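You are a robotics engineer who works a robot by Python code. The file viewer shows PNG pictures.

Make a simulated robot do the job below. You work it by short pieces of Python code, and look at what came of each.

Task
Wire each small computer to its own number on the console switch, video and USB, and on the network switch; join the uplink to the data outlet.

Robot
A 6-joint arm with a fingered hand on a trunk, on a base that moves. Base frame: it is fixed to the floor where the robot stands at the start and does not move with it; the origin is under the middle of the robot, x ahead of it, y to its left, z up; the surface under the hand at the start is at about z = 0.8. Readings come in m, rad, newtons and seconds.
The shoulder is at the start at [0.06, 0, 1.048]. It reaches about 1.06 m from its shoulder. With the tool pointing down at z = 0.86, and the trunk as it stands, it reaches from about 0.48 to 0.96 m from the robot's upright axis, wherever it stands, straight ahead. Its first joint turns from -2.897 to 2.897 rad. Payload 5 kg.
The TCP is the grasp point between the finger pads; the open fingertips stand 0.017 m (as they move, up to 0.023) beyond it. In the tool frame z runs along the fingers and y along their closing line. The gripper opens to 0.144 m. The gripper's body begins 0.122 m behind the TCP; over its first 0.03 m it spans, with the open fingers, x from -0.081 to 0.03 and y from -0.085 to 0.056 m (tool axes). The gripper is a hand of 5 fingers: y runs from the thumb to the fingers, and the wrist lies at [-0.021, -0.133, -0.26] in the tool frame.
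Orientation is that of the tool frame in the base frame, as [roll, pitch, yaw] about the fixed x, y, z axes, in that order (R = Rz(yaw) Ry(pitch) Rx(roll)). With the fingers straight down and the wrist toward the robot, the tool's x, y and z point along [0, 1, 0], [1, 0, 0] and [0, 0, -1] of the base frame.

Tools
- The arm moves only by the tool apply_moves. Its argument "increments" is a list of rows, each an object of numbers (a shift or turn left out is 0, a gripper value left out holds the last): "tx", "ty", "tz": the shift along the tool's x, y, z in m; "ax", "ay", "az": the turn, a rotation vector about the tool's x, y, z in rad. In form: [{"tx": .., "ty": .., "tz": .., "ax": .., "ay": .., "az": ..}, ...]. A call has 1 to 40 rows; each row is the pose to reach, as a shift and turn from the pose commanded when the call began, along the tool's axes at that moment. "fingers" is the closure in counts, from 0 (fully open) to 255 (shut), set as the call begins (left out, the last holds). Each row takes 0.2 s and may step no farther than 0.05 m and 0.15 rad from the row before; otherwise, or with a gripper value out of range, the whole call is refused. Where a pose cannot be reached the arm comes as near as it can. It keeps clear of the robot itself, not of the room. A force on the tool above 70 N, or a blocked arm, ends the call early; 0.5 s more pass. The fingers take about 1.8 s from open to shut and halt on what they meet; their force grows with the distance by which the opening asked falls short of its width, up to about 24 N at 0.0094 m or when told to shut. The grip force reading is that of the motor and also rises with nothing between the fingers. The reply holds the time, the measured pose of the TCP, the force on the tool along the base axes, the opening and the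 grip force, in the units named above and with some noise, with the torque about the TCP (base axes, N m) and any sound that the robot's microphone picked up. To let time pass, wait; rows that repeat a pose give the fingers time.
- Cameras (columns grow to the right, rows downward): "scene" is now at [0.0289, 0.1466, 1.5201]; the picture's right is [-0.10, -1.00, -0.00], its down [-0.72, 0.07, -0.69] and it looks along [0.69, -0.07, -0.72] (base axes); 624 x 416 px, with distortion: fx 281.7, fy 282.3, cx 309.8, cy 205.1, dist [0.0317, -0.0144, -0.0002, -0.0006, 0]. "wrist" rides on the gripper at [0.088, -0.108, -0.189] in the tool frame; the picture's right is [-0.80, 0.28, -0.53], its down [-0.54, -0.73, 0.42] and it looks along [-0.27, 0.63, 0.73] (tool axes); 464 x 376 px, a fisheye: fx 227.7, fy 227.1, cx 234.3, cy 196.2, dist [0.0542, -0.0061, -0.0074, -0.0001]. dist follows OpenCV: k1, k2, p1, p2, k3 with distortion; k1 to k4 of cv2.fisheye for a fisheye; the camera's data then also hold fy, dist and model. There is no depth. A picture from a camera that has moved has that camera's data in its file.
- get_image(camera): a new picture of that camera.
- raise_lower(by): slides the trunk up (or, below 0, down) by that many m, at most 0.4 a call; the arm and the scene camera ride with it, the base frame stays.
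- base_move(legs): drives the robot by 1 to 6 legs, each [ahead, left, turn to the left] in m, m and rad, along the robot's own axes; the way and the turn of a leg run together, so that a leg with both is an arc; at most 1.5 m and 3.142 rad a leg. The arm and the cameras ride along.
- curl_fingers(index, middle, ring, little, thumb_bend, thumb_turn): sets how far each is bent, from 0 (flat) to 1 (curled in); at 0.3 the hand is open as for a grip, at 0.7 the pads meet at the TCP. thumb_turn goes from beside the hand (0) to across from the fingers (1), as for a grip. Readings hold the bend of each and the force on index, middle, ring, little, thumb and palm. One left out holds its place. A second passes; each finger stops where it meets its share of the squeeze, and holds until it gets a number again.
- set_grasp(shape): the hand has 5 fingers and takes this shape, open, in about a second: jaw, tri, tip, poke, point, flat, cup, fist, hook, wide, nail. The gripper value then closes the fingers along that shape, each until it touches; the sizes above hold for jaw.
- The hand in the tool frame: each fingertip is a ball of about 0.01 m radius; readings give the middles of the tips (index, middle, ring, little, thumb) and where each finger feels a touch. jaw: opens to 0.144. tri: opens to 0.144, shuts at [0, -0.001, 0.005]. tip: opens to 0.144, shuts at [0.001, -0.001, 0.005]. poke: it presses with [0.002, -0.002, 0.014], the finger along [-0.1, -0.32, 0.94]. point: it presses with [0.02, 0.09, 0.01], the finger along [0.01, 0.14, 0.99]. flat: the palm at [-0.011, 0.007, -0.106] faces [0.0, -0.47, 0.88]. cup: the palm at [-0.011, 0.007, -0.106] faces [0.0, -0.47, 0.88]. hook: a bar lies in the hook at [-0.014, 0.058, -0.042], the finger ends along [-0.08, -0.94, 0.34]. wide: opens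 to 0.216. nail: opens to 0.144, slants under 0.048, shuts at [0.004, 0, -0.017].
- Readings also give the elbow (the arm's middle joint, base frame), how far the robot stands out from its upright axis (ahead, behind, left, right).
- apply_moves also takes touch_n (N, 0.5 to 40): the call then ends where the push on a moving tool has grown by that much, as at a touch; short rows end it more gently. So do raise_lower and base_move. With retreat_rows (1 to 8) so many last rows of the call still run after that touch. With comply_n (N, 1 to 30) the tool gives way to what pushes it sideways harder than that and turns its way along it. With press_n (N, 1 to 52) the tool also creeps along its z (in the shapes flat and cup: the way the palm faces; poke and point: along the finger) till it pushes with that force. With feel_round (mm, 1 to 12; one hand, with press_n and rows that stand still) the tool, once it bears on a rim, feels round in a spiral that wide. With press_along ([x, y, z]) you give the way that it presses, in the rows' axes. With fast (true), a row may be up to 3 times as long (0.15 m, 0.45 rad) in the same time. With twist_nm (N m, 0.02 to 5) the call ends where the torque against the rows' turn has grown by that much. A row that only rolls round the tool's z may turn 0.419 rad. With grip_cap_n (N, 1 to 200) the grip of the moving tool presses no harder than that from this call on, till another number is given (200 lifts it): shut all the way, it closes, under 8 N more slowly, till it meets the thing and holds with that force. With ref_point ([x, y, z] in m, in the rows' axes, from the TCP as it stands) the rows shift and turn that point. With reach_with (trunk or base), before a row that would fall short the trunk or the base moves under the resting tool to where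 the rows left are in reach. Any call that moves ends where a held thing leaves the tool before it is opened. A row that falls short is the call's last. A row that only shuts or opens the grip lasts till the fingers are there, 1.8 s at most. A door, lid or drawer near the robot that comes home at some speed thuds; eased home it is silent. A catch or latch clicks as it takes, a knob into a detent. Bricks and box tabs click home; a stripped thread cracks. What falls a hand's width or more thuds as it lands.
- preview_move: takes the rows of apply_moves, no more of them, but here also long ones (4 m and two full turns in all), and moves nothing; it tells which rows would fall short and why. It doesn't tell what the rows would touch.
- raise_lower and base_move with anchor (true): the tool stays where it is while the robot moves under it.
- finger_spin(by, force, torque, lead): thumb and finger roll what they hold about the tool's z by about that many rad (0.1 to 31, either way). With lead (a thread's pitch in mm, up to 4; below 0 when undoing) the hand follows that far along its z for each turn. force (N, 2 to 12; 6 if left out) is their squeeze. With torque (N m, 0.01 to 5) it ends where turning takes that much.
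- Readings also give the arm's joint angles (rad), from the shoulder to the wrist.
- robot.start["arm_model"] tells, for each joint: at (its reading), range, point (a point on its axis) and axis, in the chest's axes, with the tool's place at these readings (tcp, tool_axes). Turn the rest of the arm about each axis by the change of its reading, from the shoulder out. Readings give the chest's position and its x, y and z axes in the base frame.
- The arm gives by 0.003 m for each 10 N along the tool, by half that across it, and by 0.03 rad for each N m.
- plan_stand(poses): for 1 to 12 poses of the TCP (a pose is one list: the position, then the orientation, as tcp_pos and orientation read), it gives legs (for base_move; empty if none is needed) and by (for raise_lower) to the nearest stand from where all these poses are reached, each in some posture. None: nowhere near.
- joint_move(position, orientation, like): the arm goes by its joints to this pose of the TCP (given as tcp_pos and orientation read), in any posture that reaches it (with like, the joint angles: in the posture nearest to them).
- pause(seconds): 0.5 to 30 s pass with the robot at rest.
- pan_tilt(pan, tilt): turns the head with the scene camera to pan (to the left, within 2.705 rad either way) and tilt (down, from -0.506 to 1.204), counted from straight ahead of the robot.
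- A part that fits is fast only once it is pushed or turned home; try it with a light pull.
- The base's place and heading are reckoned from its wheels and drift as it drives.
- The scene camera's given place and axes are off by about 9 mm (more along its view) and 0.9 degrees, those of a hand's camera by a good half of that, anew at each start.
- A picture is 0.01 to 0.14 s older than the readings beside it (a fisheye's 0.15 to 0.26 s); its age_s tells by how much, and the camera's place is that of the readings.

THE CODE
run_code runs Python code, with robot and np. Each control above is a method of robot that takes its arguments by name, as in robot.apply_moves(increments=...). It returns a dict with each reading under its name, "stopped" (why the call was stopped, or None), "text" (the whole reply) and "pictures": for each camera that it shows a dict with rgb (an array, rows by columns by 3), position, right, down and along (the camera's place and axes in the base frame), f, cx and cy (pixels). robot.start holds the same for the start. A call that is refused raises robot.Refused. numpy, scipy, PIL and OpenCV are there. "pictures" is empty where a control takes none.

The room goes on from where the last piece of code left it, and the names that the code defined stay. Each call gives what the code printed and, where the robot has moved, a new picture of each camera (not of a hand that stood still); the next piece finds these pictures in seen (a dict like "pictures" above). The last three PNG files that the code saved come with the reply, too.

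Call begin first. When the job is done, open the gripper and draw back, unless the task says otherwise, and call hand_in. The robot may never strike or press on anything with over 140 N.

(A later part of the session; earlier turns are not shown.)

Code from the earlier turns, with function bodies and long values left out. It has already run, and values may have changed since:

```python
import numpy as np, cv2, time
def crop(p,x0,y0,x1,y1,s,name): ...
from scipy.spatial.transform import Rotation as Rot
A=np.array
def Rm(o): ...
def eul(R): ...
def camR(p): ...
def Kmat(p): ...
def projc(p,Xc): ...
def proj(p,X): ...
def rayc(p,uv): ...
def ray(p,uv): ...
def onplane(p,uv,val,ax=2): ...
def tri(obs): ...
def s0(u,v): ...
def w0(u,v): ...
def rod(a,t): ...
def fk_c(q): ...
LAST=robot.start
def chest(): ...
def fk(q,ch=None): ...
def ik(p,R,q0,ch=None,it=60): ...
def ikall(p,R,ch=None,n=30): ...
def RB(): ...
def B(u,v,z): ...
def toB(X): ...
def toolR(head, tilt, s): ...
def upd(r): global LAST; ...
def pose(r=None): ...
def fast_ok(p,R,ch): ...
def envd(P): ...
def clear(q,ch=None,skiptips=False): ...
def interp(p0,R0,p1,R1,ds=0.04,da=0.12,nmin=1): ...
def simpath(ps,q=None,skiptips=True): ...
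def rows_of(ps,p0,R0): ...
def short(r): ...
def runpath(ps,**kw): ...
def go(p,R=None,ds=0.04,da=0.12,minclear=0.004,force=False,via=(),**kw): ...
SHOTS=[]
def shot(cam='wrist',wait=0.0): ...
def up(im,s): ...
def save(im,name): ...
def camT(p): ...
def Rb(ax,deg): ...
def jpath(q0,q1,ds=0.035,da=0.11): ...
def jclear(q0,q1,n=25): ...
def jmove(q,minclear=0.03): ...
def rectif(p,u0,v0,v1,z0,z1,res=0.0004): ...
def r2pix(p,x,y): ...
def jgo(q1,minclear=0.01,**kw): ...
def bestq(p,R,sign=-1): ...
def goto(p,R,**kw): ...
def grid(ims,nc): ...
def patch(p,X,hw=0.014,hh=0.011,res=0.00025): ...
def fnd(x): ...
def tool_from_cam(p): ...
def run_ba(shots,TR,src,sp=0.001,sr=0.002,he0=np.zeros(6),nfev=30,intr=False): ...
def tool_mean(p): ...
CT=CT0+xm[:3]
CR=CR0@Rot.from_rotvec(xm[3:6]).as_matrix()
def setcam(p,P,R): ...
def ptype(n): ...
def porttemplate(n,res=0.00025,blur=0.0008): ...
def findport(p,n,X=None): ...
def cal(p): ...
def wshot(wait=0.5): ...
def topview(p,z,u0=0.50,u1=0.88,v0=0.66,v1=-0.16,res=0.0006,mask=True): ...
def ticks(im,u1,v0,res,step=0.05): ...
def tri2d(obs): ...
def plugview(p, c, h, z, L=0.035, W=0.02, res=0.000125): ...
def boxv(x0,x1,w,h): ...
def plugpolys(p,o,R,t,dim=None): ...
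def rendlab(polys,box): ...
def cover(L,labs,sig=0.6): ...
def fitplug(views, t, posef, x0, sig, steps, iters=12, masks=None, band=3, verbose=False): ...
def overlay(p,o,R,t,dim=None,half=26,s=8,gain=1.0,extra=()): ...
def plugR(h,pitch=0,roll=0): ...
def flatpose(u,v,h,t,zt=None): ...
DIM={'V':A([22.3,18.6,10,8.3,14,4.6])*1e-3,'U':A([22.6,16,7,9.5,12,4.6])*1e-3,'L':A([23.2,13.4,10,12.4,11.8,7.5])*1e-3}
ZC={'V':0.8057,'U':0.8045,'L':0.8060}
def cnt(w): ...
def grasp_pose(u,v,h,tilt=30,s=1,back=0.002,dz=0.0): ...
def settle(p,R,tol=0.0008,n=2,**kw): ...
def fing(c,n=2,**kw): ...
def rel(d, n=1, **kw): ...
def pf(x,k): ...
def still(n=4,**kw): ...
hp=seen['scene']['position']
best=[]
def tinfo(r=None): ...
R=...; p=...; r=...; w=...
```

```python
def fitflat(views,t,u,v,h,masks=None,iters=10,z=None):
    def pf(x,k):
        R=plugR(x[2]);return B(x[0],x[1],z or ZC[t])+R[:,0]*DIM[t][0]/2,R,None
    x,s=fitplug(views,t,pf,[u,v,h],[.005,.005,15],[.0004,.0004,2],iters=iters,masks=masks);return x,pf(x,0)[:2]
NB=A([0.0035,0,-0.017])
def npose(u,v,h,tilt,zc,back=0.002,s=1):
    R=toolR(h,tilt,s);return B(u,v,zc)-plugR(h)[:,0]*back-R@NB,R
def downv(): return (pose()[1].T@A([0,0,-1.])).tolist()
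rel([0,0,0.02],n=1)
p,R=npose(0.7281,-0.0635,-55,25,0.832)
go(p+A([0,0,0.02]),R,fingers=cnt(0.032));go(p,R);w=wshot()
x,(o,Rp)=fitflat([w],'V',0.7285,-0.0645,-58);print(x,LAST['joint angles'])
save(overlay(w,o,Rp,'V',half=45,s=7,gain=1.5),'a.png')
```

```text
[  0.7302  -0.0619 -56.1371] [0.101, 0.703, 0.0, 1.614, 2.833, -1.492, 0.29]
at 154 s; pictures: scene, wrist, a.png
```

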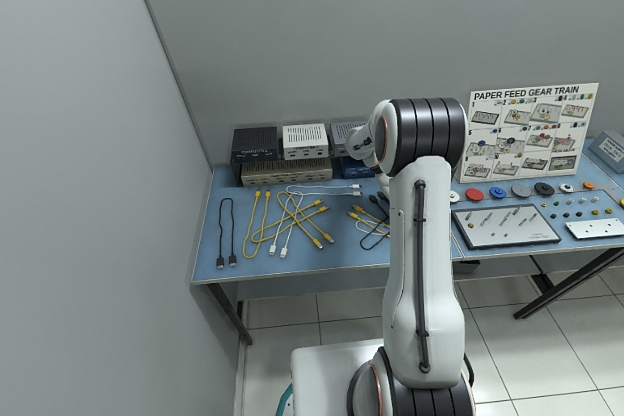

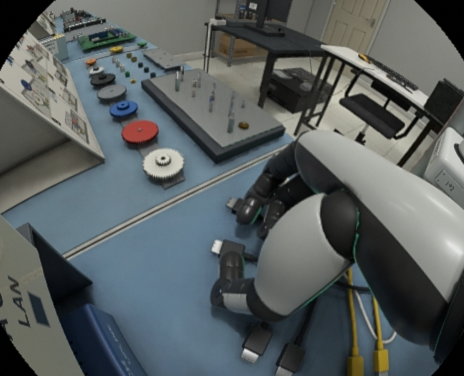

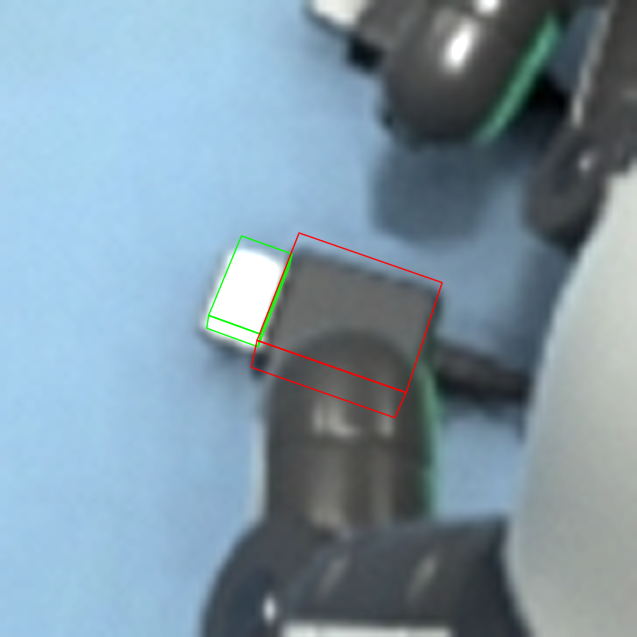

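```python
p,R=npose(0.7295,-0.063,-55.5,25,0.832)
go(p,R,fingers=cnt(0.028))
r=rel([0,0,-0.024],n=12,touch_n=2.5);print(short(r)[:60],tinfo())
r=still(4,press_n=3,press_along=downv());print(short(r),tinfo())
w1=wshot()
r=still(8,fingers=255,grip_cap_n=6,press_n=3,press_along=downv());print(short(r),tinfo())
w2=wshot()
r=still(5,fingers=255,grip_cap_n=200);print(short(r),tinfo())
w3=wshot()
r=rel([0,0,0.02],n=4);print(short(r),tinfo())
w4=wshot()
def handcrop(w,s=6,gain=1.4): return np.clip(up(w['rgb'][205:295,195:275],s).astype(float)*gain,0,255).astype(np.uint8)
save(np.hstack([handcrop(w,4) for w in (w1,w2,w3,w4)]),'a.png')
```

```text
B[ 0.7307 -0.0648  0.7998] F[ 0.6 -0.3  0.8] w0.0281 ff0.1 s ff[1.3, 0.1, 0.1, 0.0, 0.1, 0.0] tipI[0.0024, 0.0238, -0.0159] tipT[0.0028, -0.0259, -0.0182] touchI[-0.0017, 0.0415, -0.0121] touchTNone
B[ 0.7307 -0.0654  0.7987] F[-0.6  0.3  1.9] w0.0292 ff0.1 st=None  ff[2.1, 0.1, 0.0, 0.0, 0.0, 0.0] tipI[0.0035, 0.0255, -0.0163] tipT[0.0028, -0.0259, -0.0182] touchI[-0.0015, 0.0411, -0.0131] touchTNone
B[ 0.7308 -0.0661  0.7989] F[ 0.2 -0.4  3. ] w0.0126 ff6.4 st=None  ff[7.0, 0.0, 0.0, 0.0, 6.1, 0.1] tipI[0.0046, 0.015, -0.016] tipT[0.0031, -0.0199, -0.0178] touchI[-0.0003, 0.0081, -0.0079] touchT[-0.0019, -0.0125, -0.0082]
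B[ 0.7309 -0.066   0.799 ] F[ 0.7 -0.2  3. ] w0.0119 ff23.8 st=None  ff[21.5, 0.0, 0.0, 0.1, 20.3, 0.0] tipI[0.0046, 0.015, -0.016] tipT[0.0031, -0.0199, -0.0178] touchI[-0.0024, 0.0078, -0.0084] touchT[-0.0014, -0.0119, -0.0069]
B[ 0.7314 -0.0661  0.8203] F[-0.5  0.7  0.6] w0.0108 ff10.8 st=None  ff[9.0, 0.0, 0.0, 0.0, 8.9, 0.0] tipI[0.0046, 0.0152, -0.0152] tipT[0.003, -0.0198, -0.0164] touchI[-0.0007, 0.0076, -0.0075] touchT[-0.0022, -0.0122, -0.0066]
at 165 s; pictures: scene, wrist, a.png
```

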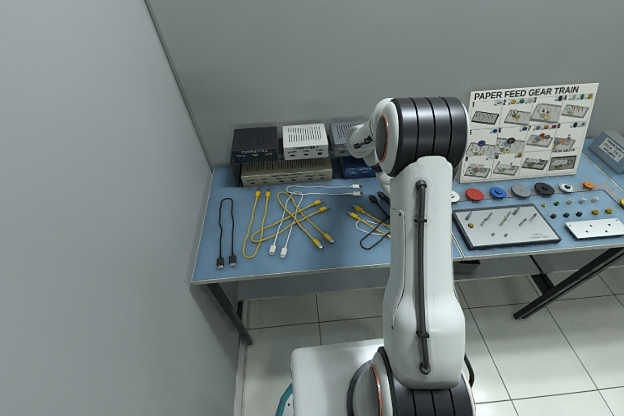

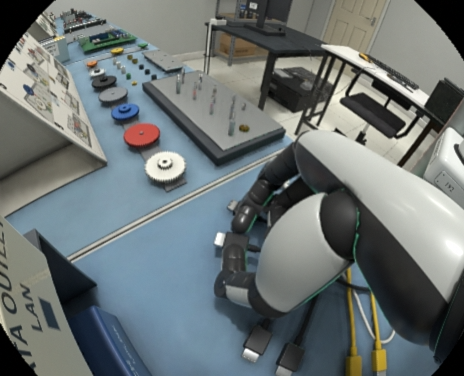

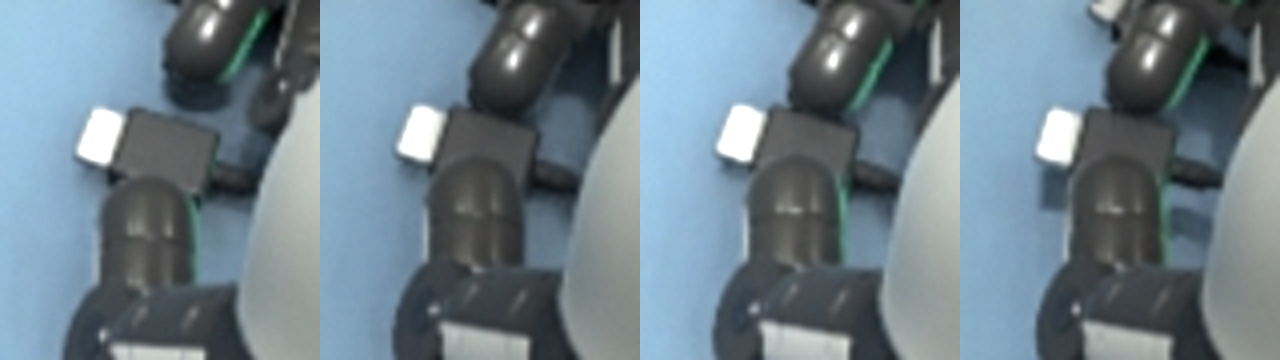

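```python
TCAM=setcam(SHOTS[0],CT,CR)
def toolcam(w):
    q=setcam(w,CT,CR);return q
def fingermask(r=None,grow=0.0008):
    r=r or LAST;f=A(r['fingertips']);m=np.zeros((376,464),np.uint8)
    if r['shape']=='nail': caps=[(f[4],A([0,-1,0.]),0.0098,0.05),(f[0],A([0,0.9,-0.43]),0.009,0.03)]
    else: caps=[(f[4],A([0,-0.5,-0.87]),0.0115,0.05),(f[0],A([0,0.35,-0.94]),0.009,0.05)]
    for c,d,rad,L in caps:
        for s in np.arange(0,L,0.002):
            P=c+d*s;uv=proj(TCAM,P)[0];cv2.circle(m,tuple(np.round(uv*16).astype(int)),int((rad+grow)/np.linalg.norm(P-CT)*228*16),255,-1,8,4)
    cv2.fillPoly(m,[A([(257,230),(300,190),(464,190),(464,376),(255,376),(255,270)],np.int32)],255)
    return m
def Rtilt(tilt,s=1): return toolR(0,tilt,s).T@plugR(0)
def hpose(x,tilt,s=1):
    # x: body centre in the tool frame, yaw, pitch, roll (deg) from the nominal grip
    return A(x[:3]),Rtilt(tilt,s)@Rot.from_euler('ZYX',[x[3],-x[4],x[5]],degrees=True).as_matrix()
def fithand(ws,t,x0,tilt,sig=(.004,.0005,.004,10,15,5),mask=None,iters=12,s=1):
    def pf(x,k):
        c,R=hpose(x,tilt,s);return c+R[:,0]*DIM[t][0]/2,R,None
    m=fingermask() if mask is None else mask
    x,sd=fitplug([toolcam(w) for w in ws],t,pf,x0,sig,[.0004]*3+[2,2,2.5],iters=iters,masks=[m]*len(ws));return x,sd,pf(x,0)[:2]
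m=fingermask()
x3,(o3,R3)=fitflat([w3],'V',0.7295,-0.064,-56,masks=[m]);c3=w3['tR'].T@(o3-R3[:,0]*0.01115-w3['tp'])
print(x3,c3,Rot.from_matrix(Rtilt(25).T@w3['tR'].T@R3).as_euler('ZYX',degrees=True))
xh,sd,(oh,Rh)=fithand([w4],'V',[c3[0],-0.0022,c3[2],0,0,0],25);print(xh,sd)
wm=dict(w4);wm['rgb']=np.where(m[...,None]>0,w4['rgb']//2+A([0,0,90],np.uint8),w4['rgb'])
save(np.hstack([overlay(w3,o3,R3,'V',gain=1.5),overlay(toolcam(w4),oh,Rh,'V',gain=1.5),overlay(toolcam(wm),oh,Rh,'V',gain=1.5)]),'a.png')
```

```text
[  0.73    -0.0623 -56.371 ] [ 0.0004 -0.002  -0.0076] [-1.1063  0.1928 -0.2096]
[ 0.001  -0.0026 -0.0077  3.1482  3.7349 24.8614] [0.0003 0.0004 0.0006 0.3096 0.6004 0.8603]
at 165 s; pictures: a.png
```

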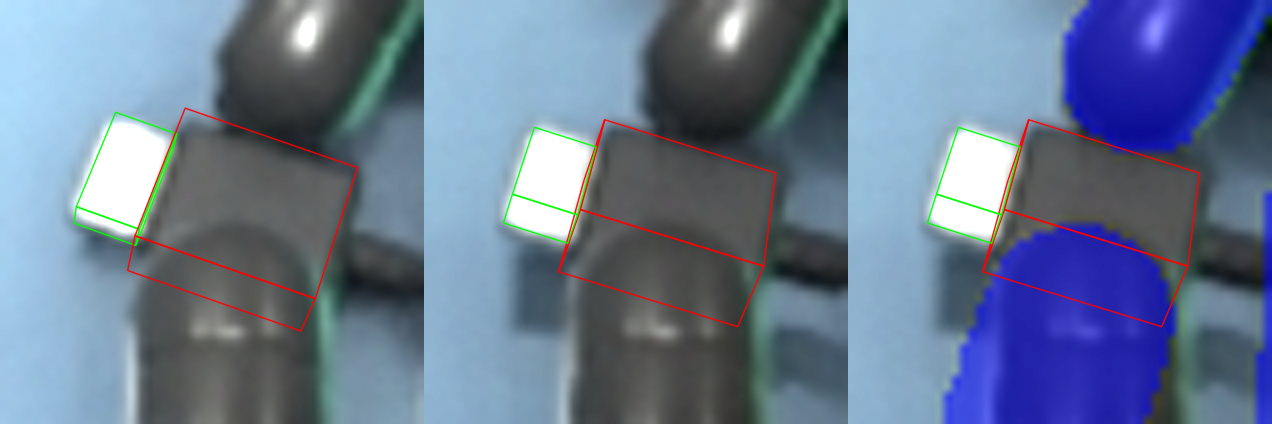

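```python
p,R=npose(0.735,-0.075,-35,25,0.828)
go(p,R);print(short(LAST),tinfo())
w5=wshot()
r=rel([0,0,-0.016],n=8,touch_n=2);print(short(r)[:60],tinfo())
r=fing(cnt(0.028),n=4);r=rel([0,0,0.035],n=3)
r=upd(robot.set_grasp(shape='tip'));r=fing(cnt(0.04),n=8)
p,R=grasp_pose(0.735,-0.075,-35,tilt=25,dz=0.02);go(p,R);w=wshot()
x,(o,Rp)=fitflat([w],'V',0.735,-0.073,-33,masks=[fingermask()]);print(x)
save(np.hstack([handcrop(w5,5)[:424],overlay(w,o,Rp,'V',gain=1.5)]),'a.png')
```

```text
B[ 0.736  -0.0762  0.81  ] F[0.2 0.3 0.1] w0.0089 ff17.6 st=None  ff[18.9, 0.1, 0.0, 0.0, 19.5, 0.1] tipI[0.0083, 0.0143, -0.0142] tipT[0.0036, -0.0193, -0.0171] touchI[0.0021, 0.0085, -0.0057] touchT[0.0039, -0.0122, -0.0071]
B[ 0.7354 -0.0757  0.8014] F[-0.5  0.2  1.5] w0.0103 ff13.2  ff[12.2, 0.1, 0.0, 0.0, 11.8, 0.0] tipI[0.0045, 0.0155, -0.0149] tipT[0.002, -0.0199, -0.0168] touchI[-0.0011, 0.0075, -0.0069] touchT[-0.0022, -0.012, -0.0073]
[  0.7343  -0.0717 -42.5062]
at 177 s; pictures: scene, wrist, a.png
```

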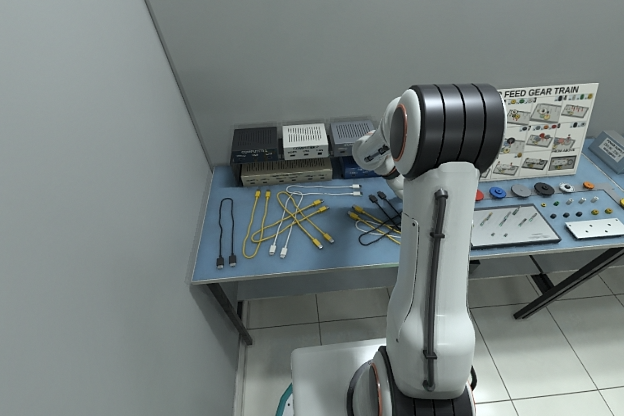

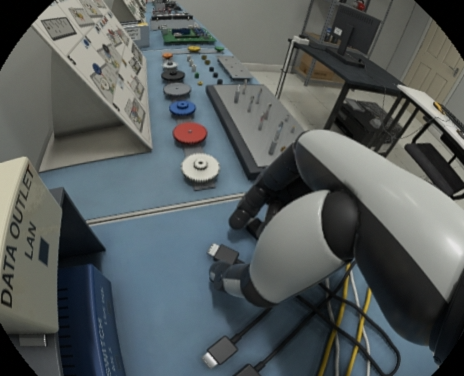

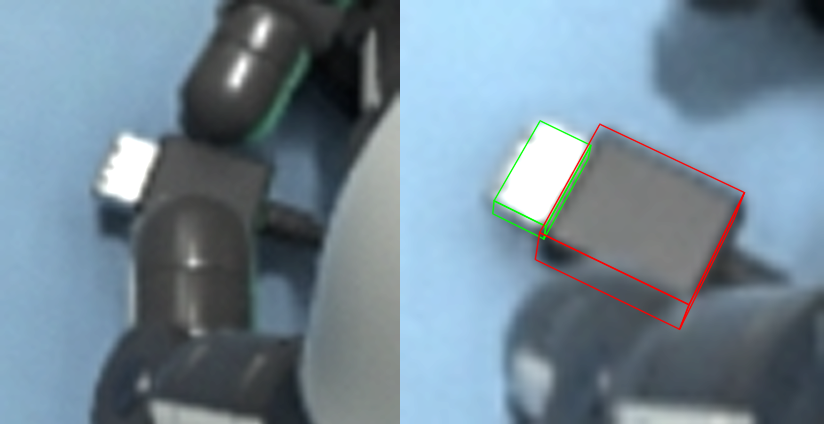

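```python
p,R=grasp_pose(*x,tilt=25,dz=0.02);go(p,R,fingers=cnt(0.026));still(3)
r=rel([0,0,-0.022],n=11,touch_n=2.5);print(short(r)[:60],tinfo())
r=still(4,press_n=3,press_along=downv());print(short(r),tinfo())
w1=wshot()
r=still(8,fingers=255,grip_cap_n=6,press_n=3,press_along=downv());print(short(r),tinfo())
w2=wshot()
r=still(5,fingers=255,grip_cap_n=12);print(short(r),tinfo())
w3=wshot()
r=rel([0,0,0.02],n=4);print(short(r),tinfo())
w4=wshot()
r=still(10);print(short(r),tinfo())
save(np.hstack([handcrop(w,4) for w in (w1,w2,w3,w4)]),'a.png')
```

```text
B[ 0.7305 -0.0672  0.8194] F[ 0.4 -0.2 -0.2] w0.0231 ff0.1 s ff[0.0, 0.0, 0.0, 0.0, 0.0, 0.0] tipI[0.0007, 0.023, 0.0054] tipT[-0.0001, -0.0245, 0.0049] touchINone touchTNone
B[ 0.7313 -0.068   0.8187] F[0.4 2.1 3.5] w0.0242 ff0.1 st=None  ff[0.0, 0.0, 0.1, 0.0, 4.2, 0.0] tipI[0.0007, 0.023, 0.0054] tipT[0.0005, -0.0237, 0.0038] touchINone touchT[-0.0075, -0.0255, 0.0168]
B[ 0.7316 -0.0681  0.8186] F[-0.5  0.5  1.5] w0.0124 ff5.1 st=None  ff[4.5, 0.1, 0.0, 0.0, 7.0, 0.1] tipI[0.0006, 0.0165, 0.0065] tipT[-0.0002, -0.0198, 0.0037] touchI[-0.0001, 0.0072, 0.0091] touchT[-0.0033, -0.0146, 0.0101]
B[ 0.7316 -0.068   0.8185] F[-0.1  1.1  2.2] w0.0124 ff5.3 st=None  ff[4.5, 0.1, 0.0, 0.0, 7.1, 0.1] tipI[0.0006, 0.0165, 0.0065] tipT[0.0004, -0.0204, 0.0042] touchI[-0.0003, 0.0075, 0.0088] touchT[-0.0036, -0.0148, 0.0098]
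B[ 0.7297 -0.0675  0.8371] F[-0.6 -0.6  0.7] w0.0111 ff5.4 st=None  ff[1.2, 0.0, 0.0, 0.0, 1.7, 0.0] tipI[0.0017, 0.01, 0.004] tipT[0.001, -0.0133, 0.003] touchI[-0.0002, 0.0018, 0.0078] touchT[-0.0038, -0.0134, 0.0133]
B[ 0.73   -0.0675  0.8369] F[-0.4 -0.1  0.4] w0.0059 ff5.5 st=None  ff[3.1, 0.0, 0.0, 0.0, 3.5, 0.0] tipI[0.0017, 0.01, 0.0048] tipT[-0.0006, -0.0132, 0.0041] touchI[0.0006, 0.0021, 0.0091] touchT[-0.0052, -0.0154, 0.0159]
at 191 s; pictures: scene, wrist, a.png
```

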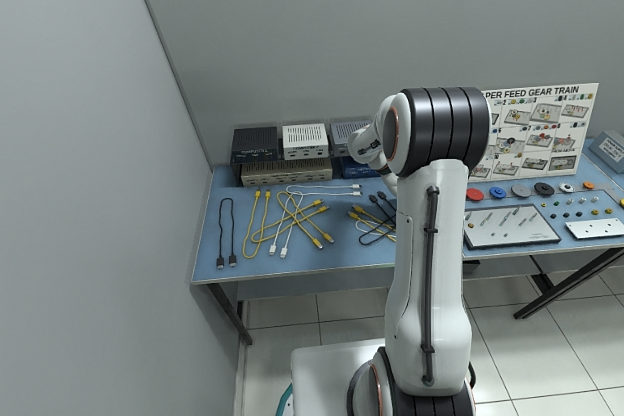

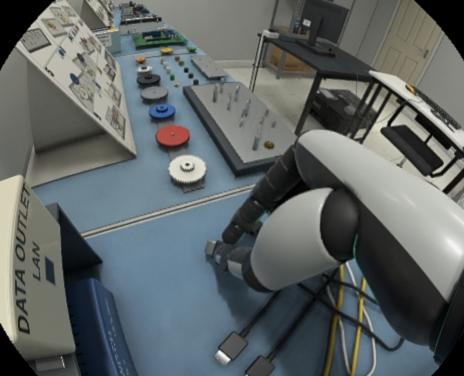

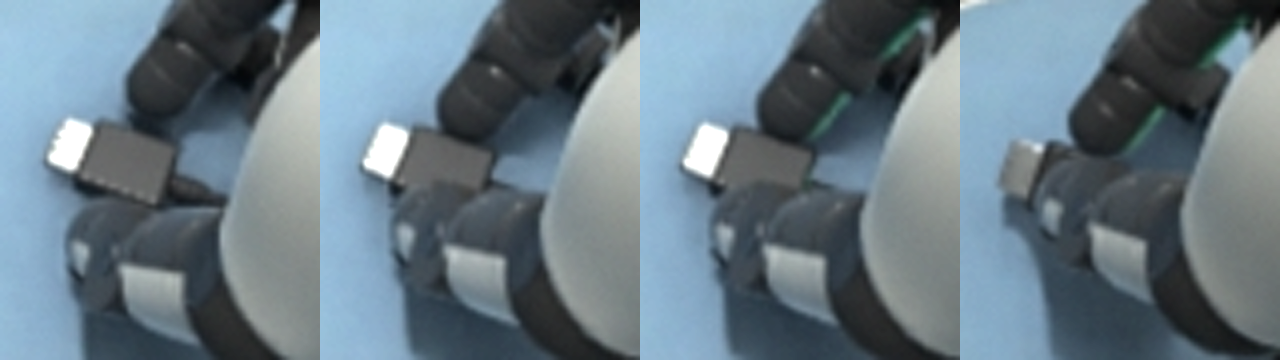

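```python
r=rel([0,0,-0.018],n=9,touch_n=2);print(short(r)[:60],tinfo())
r=fing(cnt(0.035),n=5);r=rel([0,0,0.035],n=3)
r=upd(robot.set_grasp(shape='nail'));r=fing(cnt(0.04),n=8)
p,R=npose(0.735,-0.075,-35,25,0.85);go(p,R);w=wshot()
x,(o,Rp)=fitflat([w],'V',0.733,-0.07,-40,masks=[fingermask()]);print(x)
save(overlay(w,o,Rp,'V',gain=1.5,half=40,s=6),'a.png')
```

```text
B[ 0.731  -0.067   0.8255] F[-0.2  0.3  0.2] w0.0007 ff6.9 s ff[6.1, 0.1, 0.0, 0.1, 6.8, 0.0] tipI[0.0029, 0.0092, 0.0064] tipT[0.0012, -0.0131, 0.0038] touchI[0.0012, 0.0023, 0.0093] touchT[-0.0039, -0.0147, 0.0168]
[  0.7375  -0.068  -47.1815]
at 202 s; pictures: scene, wrist, a.png
```

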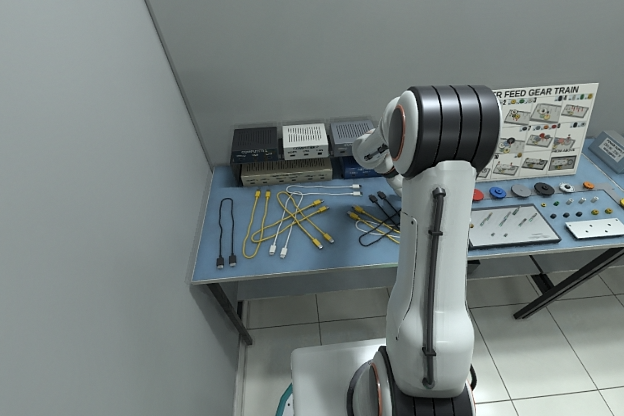

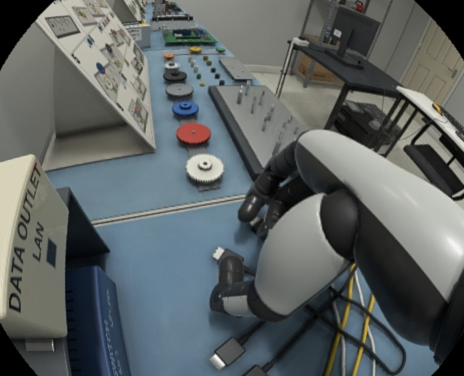

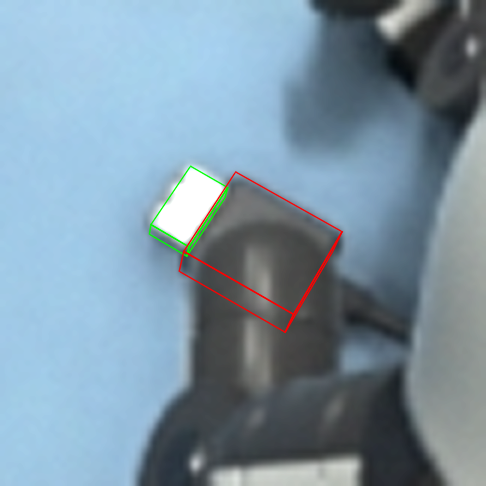

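```python
TILT=25
def lookpose(u,v,h,tilt,s=1,z=0.84):
    p,R=npose(u,v,h,tilt,z,back=0.022,s=s);return p+plugR(h)[:,1]*0.012*s,R
def look(t,u,v,h,tilt=None,move=True,name='a.png',z=None):
    tilt=tilt or TILT
    if move: goto(*lookpose(u,v,h,tilt),fingers=cnt(0.036))
    w=wshot();x,(o,Rp)=fitflat([w],t,u,v,h,masks=[fingermask()],z=z)
    print('plug',x);return x,overlay(w,o,Rp,t,gain=1.4,half=36,s=6),w
def grab(t,x,tilt=None,dz=0.0,cap=10,back=0.002,extra=0.009,s=1,lift=0.02):
    global HT,HTILT
    tilt=tilt or TILT;HT=t;HTILT=tilt
    p,R=npose(*x,tilt,0.828,back=back,s=s);p=p+plugR(x[2])[:,1]*(-0.001*s)
    go(p,R,fingers=cnt(DIM[t][1]+extra));settle(p,R)
    r=rel([0,0,-0.022],n=11,touch_n=2.5)
    r=still(3,press_n=2,press_along=downv());zc=(pose()[0]+pose()[1]@NB)[2];print('down zc %.4f'%zc,tinfo())
    if dz: rel([0,0,dz+0.0008])
    w1=wshot()
    r=still(8,fingers=255,grip_cap_n=cap);print('shut',short(r),tinfo())
    w2=wshot()
    r=rel([0,0,lift],n=max(2,int(lift/0.005)));r=still(3);print('up',short(r),tinfo())
    return w1,w2,wshot()
x,im,w=look('V',*x)
ws=grab('V',x)
save(np.hstack([im[:360,40:400]]+[handcrop(w,4) for w in ws]),'a.png')
```

```text
plug [  0.737   -0.0677 -47.1885]
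down zc 0.8160 ff[2.9, 0.0, 0.0, 0.0, 0.0, 0.0] tipI[0.0031, 0.0245, -0.0177] tipT[0.0023, -0.0261, -0.0178] touchI[-0.0039, 0.0475, -0.0239] touchTNone
shut B[ 0.7372 -0.0704  0.7986] F[ 0.8 -0.2  0.5] w0.0135 ff4.2 st=None  ff[3.8, 0.0, 0.0, 0.0, 4.1, 0.0] tipI[0.0048, 0.0162, -0.0168] tipT[0.0024, -0.0199, -0.0184] touchI[0.001, 0.0092, -0.0101] touchT[-0.0018, -0.0111, -0.0098]
up B[ 0.7362 -0.0683  0.8187] F[-0.8  0.3 -0.4] w0.0131 ff4.3 st=None  ff[3.6, 0.0, 0.0, 0.0, 3.8, 0.1] tipI[0.0048, 0.0162, -0.0168] tipT[0.0024, -0.0199, -0.0184] touchI[0.0002, 0.0082, -0.0085] touchT[-0.0012, -0.0124, -0.009]
at 215 s; pictures: scene, wrist, a.png
```

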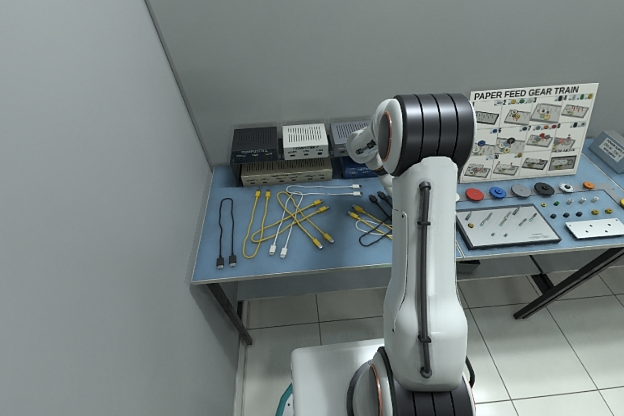

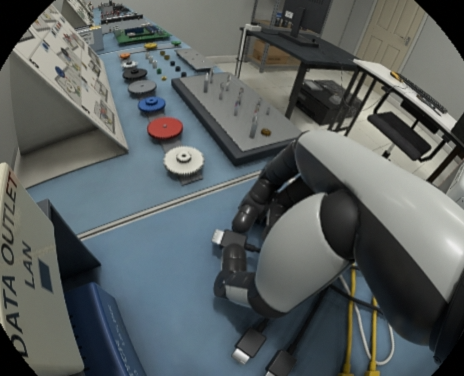

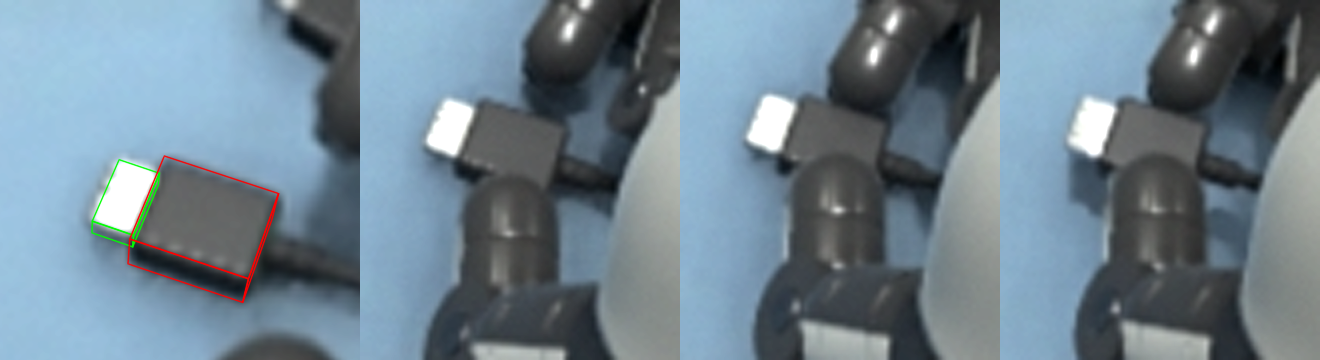

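```python
r=still(5,fingers=255,grip_cap_n=200);print(short(r),tinfo())
r=still(10);print(short(r),tinfo())
def touchmid(r=None):
    t=(r or LAST).get('touch')
    return None if not t or t[0] is None or t[4] is None else (A(t[0])+A(t[4]))/2
def inhand(t=None,tilt=None,x0=None,n=2,sig=(.004,.0003,.004,4,6,0.3),gain=1.4):
    t=t or HT;tilt=tilt or HTILT;tm=[];ws=[]
    for i in range(n):
        ws.append(wshot());m=touchmid()
        if m is not None: tm.append(m)
    tm=np.mean(tm,0) if tm else A([0,-0.002,-0.008])
    x0=[0.002,tm[1],-0.0085,0,0,0] if x0 is None else np.r_[x0[0],tm[1],x0[2],0,x0[4],0]
    x,sd,(o,R)=fithand(ws,t,x0,tilt,sig=sig);print('hand',x,'touch',tm)
    return x,o,R,overlay(toolcam(ws[-1]),o,R,t,gain=gain)
p,R=npose(0.80,-0.03,0,25,0.845);go(p,R);print(short(LAST),tinfo())
xh,oh,Rh,im=inhand();save(im,'a.png')
```

```text
B[ 0.7362 -0.0683  0.8186] F[ 0.2 -0.  -0.3] w0.0117 ff10.5 st=None  ff[9.1, 0.0, 0.0, 0.0, 9.3, 0.1] tipI[0.0046, 0.0168, -0.0147] tipT[0.0036, -0.0195, -0.0171] touchI[-0.0009, 0.0078, -0.0078] touchT[-0.0012, -0.0113, -0.0066]
B[ 0.7363 -0.0684  0.8186] F[-0.6  0.8  0.5] w0.0117 ff10.8 st=None  ff[9.0, 0.0, 0.0, 0.0, 9.2, 0.0] tipI[0.0046, 0.0168, -0.0147] tipT[0.0036, -0.0195, -0.0171] touchI[-0.0015, 0.008, -0.0083] touchT[-0.0006, -0.0121, -0.007]
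B[ 0.8025 -0.0315  0.8275] F[-0.6  0.   0.5] w0.0105 ff12.9 st=None  ff[18.6, 0.0, 0.1, 0.0, 19.2, 0.0] tipI[0.007, 0.0151, -0.0145] tipT[0.0031, -0.0194, -0.0181] touchI[0.0007, 0.0097, -0.0066] touchT[0.0011, -0.011, -0.0083]
hand [ 0.0028 -0.0019 -0.0069 -7.3162 -5.8598  0.0146] touch [-0.0002 -0.0021 -0.0077]
at 221 s; pictures: scene, wrist, a.png
```

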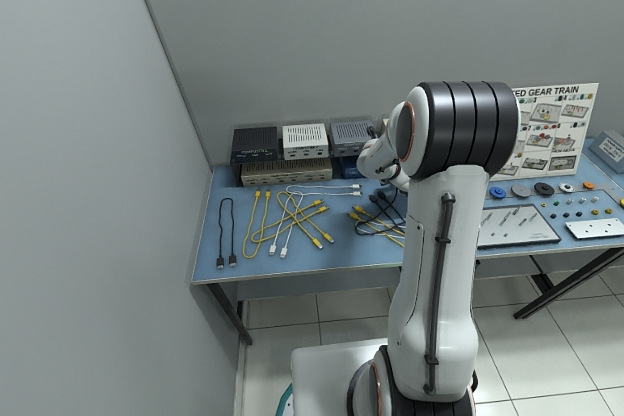

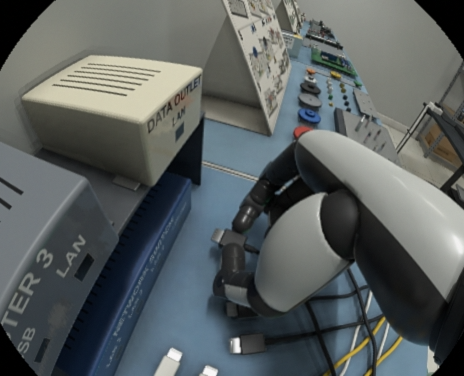

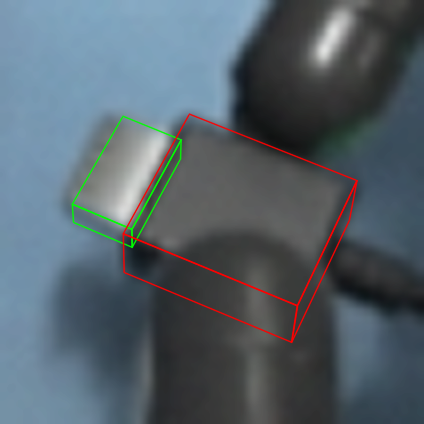

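```python
def toolfor(odes,oh,Rh,Rdes=None):
    Rdes=plugR(0) if Rdes is None else Rdes;R=Rdes@Rh.T;return odes-R@oh,R
def fwd(): return (pose()[1].T@B(1,0,0)).tolist()
r=still(5,fingers=255,grip_cap_n=12);print(short(r),tinfo())
xh,oh,Rh,im0=inhand()
p,R=toolfor(B(0.8625-0.0083-0.006,-0.014,0.835),oh,Rh);go(p,R);print(short(LAST),tinfo())
xh,oh,Rh,im1=inhand()
r=rel([0.009,0,0],n=9,touch_n=2);print(short(r)[:60],tinfo())
ims=[im0,im1]
for F in (3,6,9):
    r=still(6,press_n=F,press_along=fwd());print(F,short(r),tinfo(),'shoulder',toB(pose()[0]+pose()[1]@oh))
    ims.append(overlay(toolcam(wshot()),oh,Rh,'V',gain=1.6))
r=rel([-0.01,0,0],n=2);xh,oh,Rh,im=inhand();ims.append(im)
save(grid(ims,3),'a.png')
```

```text
B[ 0.8027 -0.0313  0.8272] F[ 0.6 -0.4  0. ] w0.0122 ff5.2 st=None  ff[5.1, 0.1, 0.0, 0.1, 5.5, 0.0] tipI[0.0044, 0.0145, -0.0156] tipT[0.0023, -0.0197, -0.0179] touchI[-0.0001, 0.0087, -0.0088] touchT[-0.0021, -0.0118, -0.0082]
hand [  0.0016  -0.0018  -0.0064  -7.8256 -12.7844  -0.0465] touch [-0.001  -0.0019 -0.0087]
B[ 0.8394 -0.0144  0.8302] F[0.1 0.2 0.1] w0.0119 ff5.6 st=None  ff[7.0, 0.1, 0.0, 0.0, 7.1, 0.0] tipI[0.0041, 0.0148, -0.0154] tipT[0.0028, -0.0196, -0.0173] touchI[-0.0007, 0.0082, -0.0093] touchT[-0.0027, -0.0115, -0.0072]
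hand [  0.0018  -0.002   -0.0065  -8.3014 -13.6596  -0.0797] touch [-0.0012 -0.0022 -0.0083]
B[ 0.8435 -0.0147  0.8294] F[-0.8  0.4 -0.1] w0.0117 ff6.7 s ff[6.1, 0.1, 0.0, 0.0, 6.4, 0.0] tipI[0.0053, 0.0161, -0.0148] tipT[0.0023, -0.0196, -0.0181] touchI[0.0001, 0.0088, -0.0081] touchT[-0.002, -0.011, -0.0067]
3 B[ 0.8438 -0.015   0.8289] F[-4.9  0.1 -0.3] w0.0116 ff12.3 st=None  ff[10.3, 0.0, 0.1, 0.0, 10.8, 0.0] tipI[0.005, 0.0144, -0.0149] tipT[0.0023, -0.0196, -0.0181] touchI[-0.0005, 0.0094, -0.007] touchT[-0.0016, -0.0116, -0.0074] shoulder [ 0.8521 -0.0133  0.8349]
6 B[ 0.8441 -0.0149  0.8292] F[-5.6 -0.2  0.5] w0.0116 ff11.6 st=None  ff[10.6, 0.0, 0.0, 0.1, 11.2, 0.0] tipI[0.005, 0.0144, -0.0149] tipT[0.0037, -0.0201, -0.0169] touchI[-0.0008, 0.0082, -0.0067] touchT[-0.0017, -0.0123, -0.0068] shoulder [ 0.8524 -0.0132  0.8352]
9 B[ 0.8491 -0.0144  0.8302] F[-5.5  0.9 -1.7] w0.0111 ff11.8 st=None  ff[10.9, 0.0, 0.0, 0.0, 11.1, 0.1] tipI[0.005, 0.0144, -0.0149] tipT[0.0037, -0.0201, -0.0169] touchI[-0.0004, 0.0082, -0.0068] touchT[-0.0022, -0.0116, -0.0061] shoulder [ 0.8574 -0.0127  0.8362]
hand [-0.0021 -0.0007 -0.0052 -7.3586 -0.0708  0.0995] touch [ 0.0009 -0.0008 -0.007 ]
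at 236 s; pictures: scene, wrist, a.png
```

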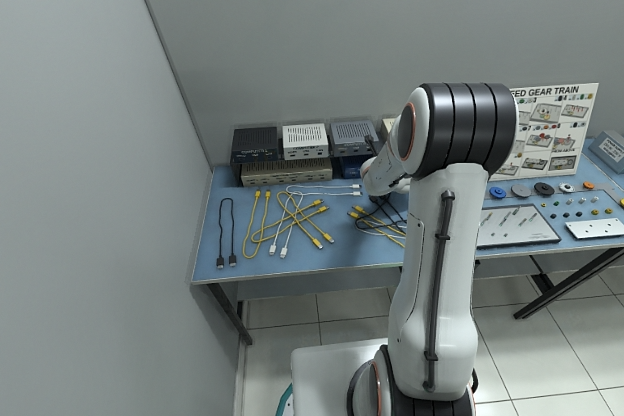

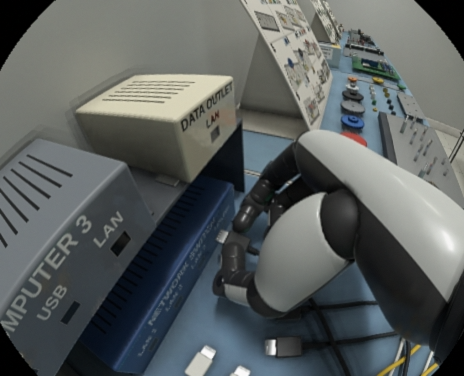

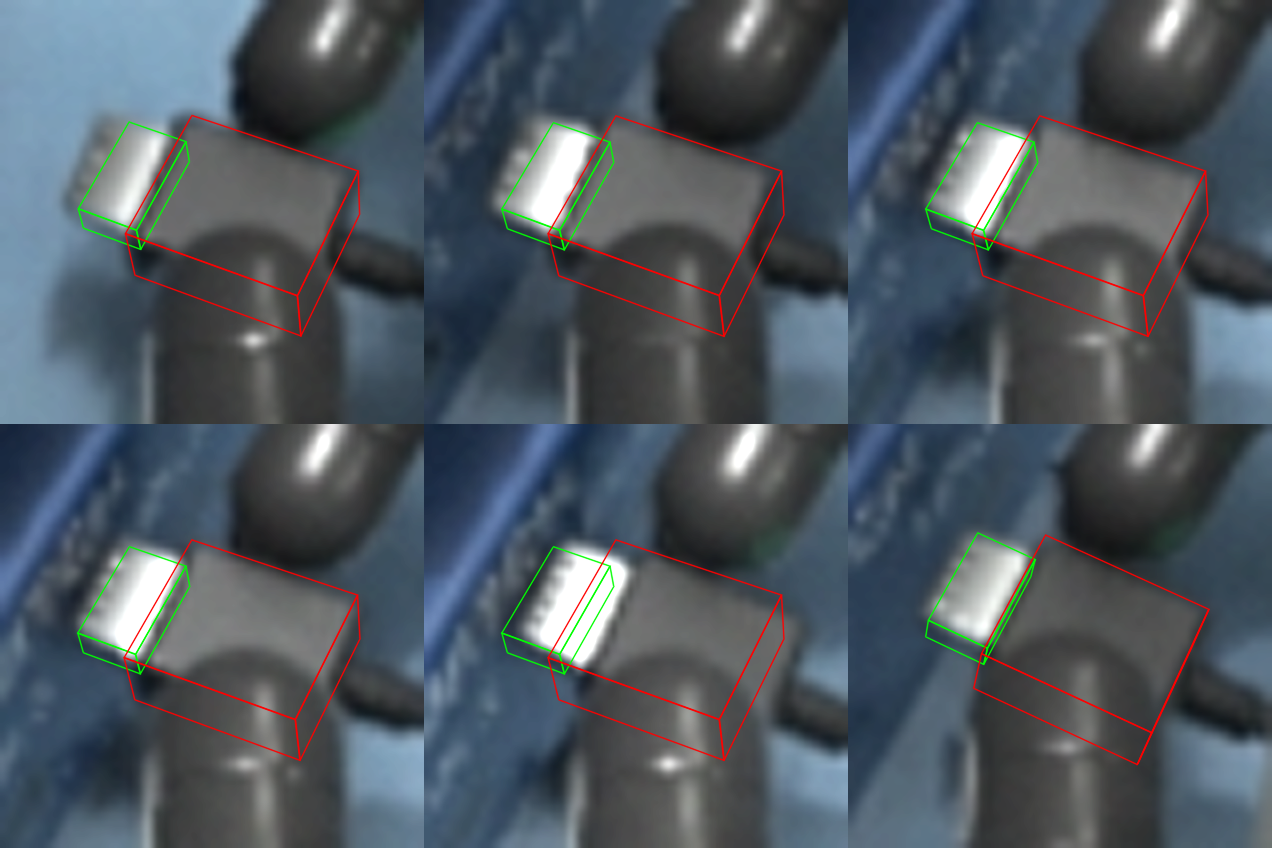

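```python
def ik2(p,R):
    out={}
    seeds=[[0,0.5,0,1.8,a,b,c] for a,b,c in [(2,-1,0),(0,-1,0),(-2,-1,0),(2.5,-2,0),(-2.5,-2,0),(1,-1.5,-2),(-1,-1.5,2),(-1.3,1.2,2.5),(1,1.2,-2.5),(0,1,0),(-1,2,1),(1,2,-1)]]
    for s in seeds:
        q,e=ik(p,R,s,it=35)
        if e<1e-3 and abs(q[0])<1.6: out[int(np.sign(q[5]))]=q
        if len(out)==2:break
    return out
hs=list(range(-180,180,20));print('         ',' '.join('%4d'%h for h in hs))
for u,v in [(0.58,-0.08),(0.58,0.2),(0.58,0.45),(0.72,-0.05),(0.72,0.2),(0.72,0.45),(0.8,0.2)]:
    row=[]
    for h in hs:
        s=ik2(*npose(u,v,h,25,0.815));row.append('%4s'%(''.join(('-' if k<0 else '+') for k in sorted(s))+('x' if s and clear(list(s.values())[0],skiptips=True)[0]<0.005 else '')))
    print('%.2f %5.2f'%(u,v),' '.join(row))
```

```text
-180 -160 -140 -120 -100  -80  -60  -40  -20    0   20   40   60   80  100  120  140  160
0.58 -0.08   -+    -    -   -+    +    +   -+   -+   -+             -+   -+   -+   -+   -+   -+   -+
0.58  0.20   -+   -+   -+   -+    -    -    +    +   -+   -+                       -+   -+   -+   -+
0.58  0.45   -+   -+   -+   -+   -+    -  -+x   +x   +x   -+   -+   -+   -+   -+   -+   -+   -+   -+
0.72 -0.05  -+x            -+x  -+x    +    +   -+   -+   -+    -   -+   -+   -+   -+   -+  -+x  -+x
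0.72  0.20  -+x  -+x  -+x  -+x  -+x   -+    +    +   -+   -+   -+    -    -   -+   -+   -+   -+   -+
0.72  0.45  -+x  -+x                      -+x  -+x   +x   -+   -+   -+   -+    -   -+   -+   -+   -+
0.80  0.20  -+x                      -+x   +x    +   -+   -+   -+   -+    -   -+  -+x  -+x  -+x  -+x
at 236 s; pictures: none, as the robot has not moved
```

```python
def gsh(u,v,z,h,tilt=None,s=1,**kw):
    return go(*npose(u,v,h,tilt or HTILT,z,back=0,s=s),**kw)
def putdown(cap=None,rise=0.04):
    r=rel([0,0,-0.035],n=14,touch_n=2);print('put',short(r)[:50])
    r=fing(cnt(DIM[HT][1]+0.010),n=4);r=rel([0,0,rise],n=3)
def headview(z=0.804,name=None):
    p=shot('scene');im=ticks(topview(p,z,res=0.0008),0.88,0.66,0.0008)
    if name: save(im,name)
    return im
r=gsh(0.79,-0.01,0.86,0,ds=0.02)
r=gsh(0.72,0.10,0.87,45,ds=0.02,da=0.08);print(short(r),r['joint angles'],tinfo())
r=gsh(0.66,0.18,0.84,80,ds=0.02,da=0.08);print(short(r),r['joint angles'],tinfo())
```

```text
B[0.7216 0.102  0.853 ] F[-0.2  0.5  0.4] w0.0117 ff5.6 st=None  [0.188, 0.148, 0.0, 2.374, 0.501, -0.178, 0.33] ff[6.3, 0.0, 0.0, 0.0, 6.0, 0.0] tipI[0.0039, 0.0154, -0.0157] tipT[0.0031, -0.0202, -0.0178] touchI[-0.0021, 0.0091, -0.0073] touchT[-0.0021, -0.0125, -0.0068]
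B[0.6591 0.1843 0.825 ] F[-0.4 -0.1  0. ] w0.0112 ff5.7 st=None  [0.269, 0.176, 0.0, 2.452, -1.075, -0.483, 1.499] ff[5.5, 0.0, 0.1, 0.0, 5.3, 0.1] tipI[0.0039, 0.0154, -0.0157] tipT[0.0034, -0.0185, -0.0183] touchI[-0.0018, 0.0092, -0.0066] touchT[-0.0032, -0.0106, -0.0069]
at 242 s; pictures: scene, wrist
```

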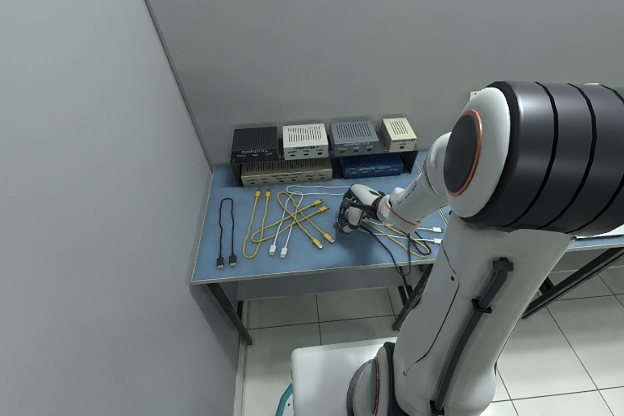

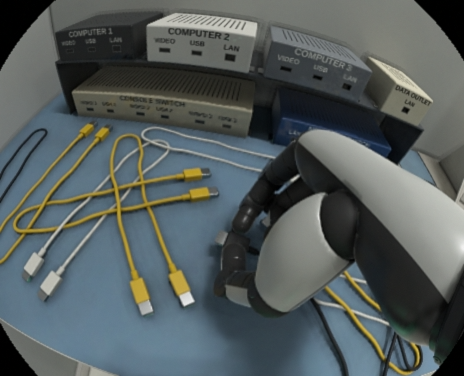

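```python
crop(seen['scene'],300,170,460,290,6,'a.png')
xh,oh,Rh,im=inhand();save(im,'b.png')
```

```text
hand [-0.002  -0.0006 -0.0047 -0.9816  7.5719  0.0002] touch [-0.0026 -0.0007 -0.0069]
at 243 s; pictures: scene, wrist, a.png, b.png
```

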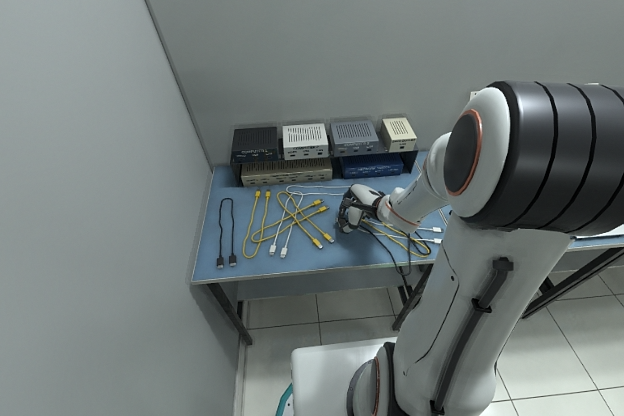

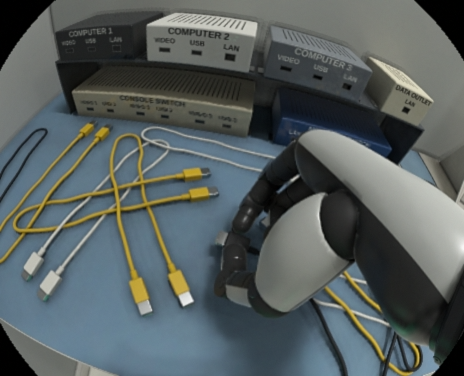

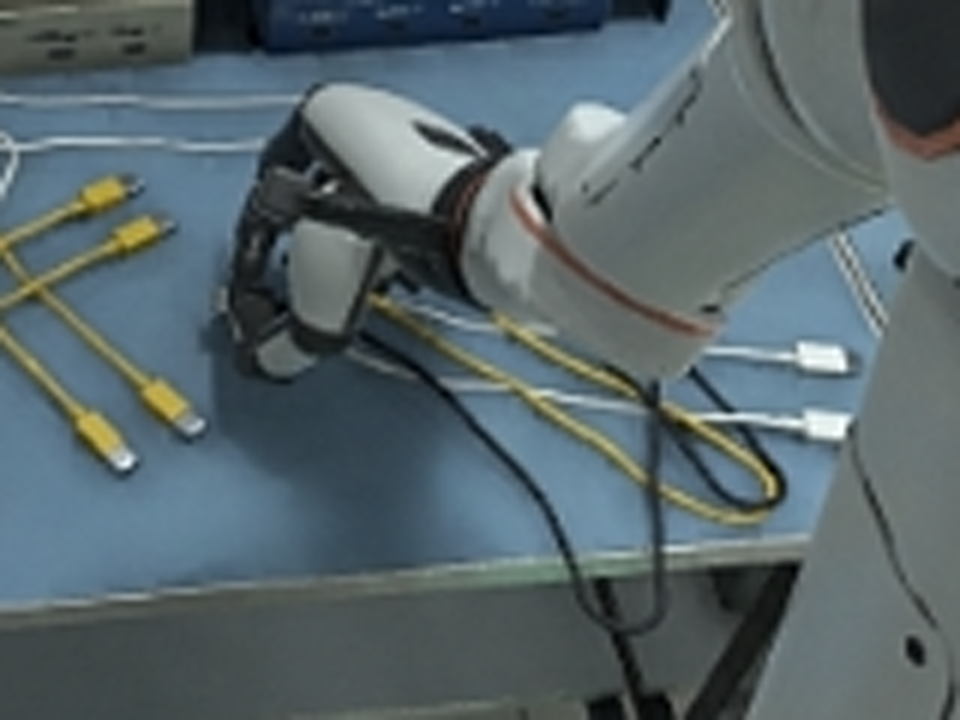

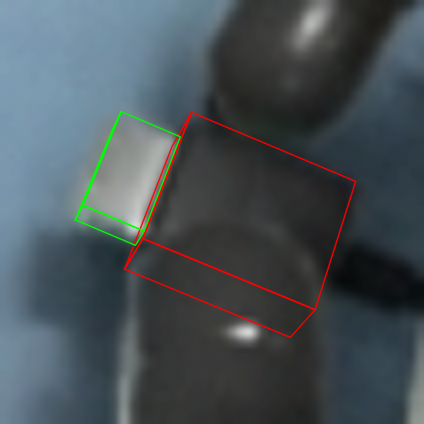

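```python
r=gsh(0.72,0.20,0.85,45,ds=0.02,da=0.08)
r=gsh(0.765,0.185,0.84,0,ds=0.02,da=0.08);print(short(r),r['joint angles'])
putdown()
Rn=RB()@A([[0,1,0],[1,0,0],[0,0,-1.]])
def survey(v=0.0,u=0.74,z=0.93,h=70,name='a.png',res=0.0006,box=(0.49,0.88,0.42,-0.18)):
    goto(*npose(u,v,h,10,z));w=wshot()
    im=ticks(topview(w,0.805,box[0],box[1],box[2],box[3],res),box[1],box[2],res);save(im,name);return w
w=survey(-0.05,0.72,0.92,50)
```

```text
B[0.7686 0.1855 0.8236] F[-0.3 -0.5 -0.9] w0.0108 ff5.6 st=None  [-0.305, 0.468, 0.0, 1.997, 2.313, -1.014, -0.002]
put B[0.7704 0.1853 0.8015] F[-0.3  0.4  0.6] w0.0116 
Traceback (most recent call last):
  File "code41", line 9, in <module>
    w=survey(-0.05,0.72,0.92,50)
  File "code41", line 7, in survey
    goto(*npose(u,v,h,10,z));w=wshot()
    ~~~~^^^^^^^^^^^^^^^^^^^^
  File "code13", line 11, in goto
    try: return go(p,R,**kw)
                ~~^^^^^^^^^^
  File "code7", line 56, in go
    if not force and (not ok or w[0]<minclear or mj>0.8): raise RuntimeError('path %s %s %.2f'%(ok,w,mj))
                                                          ^^^^^^^^^^^^^^^^^^^^^^^^^^^^^^^^^^^^^^^^^^^^^^^
RuntimeError: path False ('ikfail', 7, 8, [0.45, 0.16, 0.0, 2.11, 2.86, -0.24, -2.65]) 0.59
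at 253 s; pictures: scene, wrist
```

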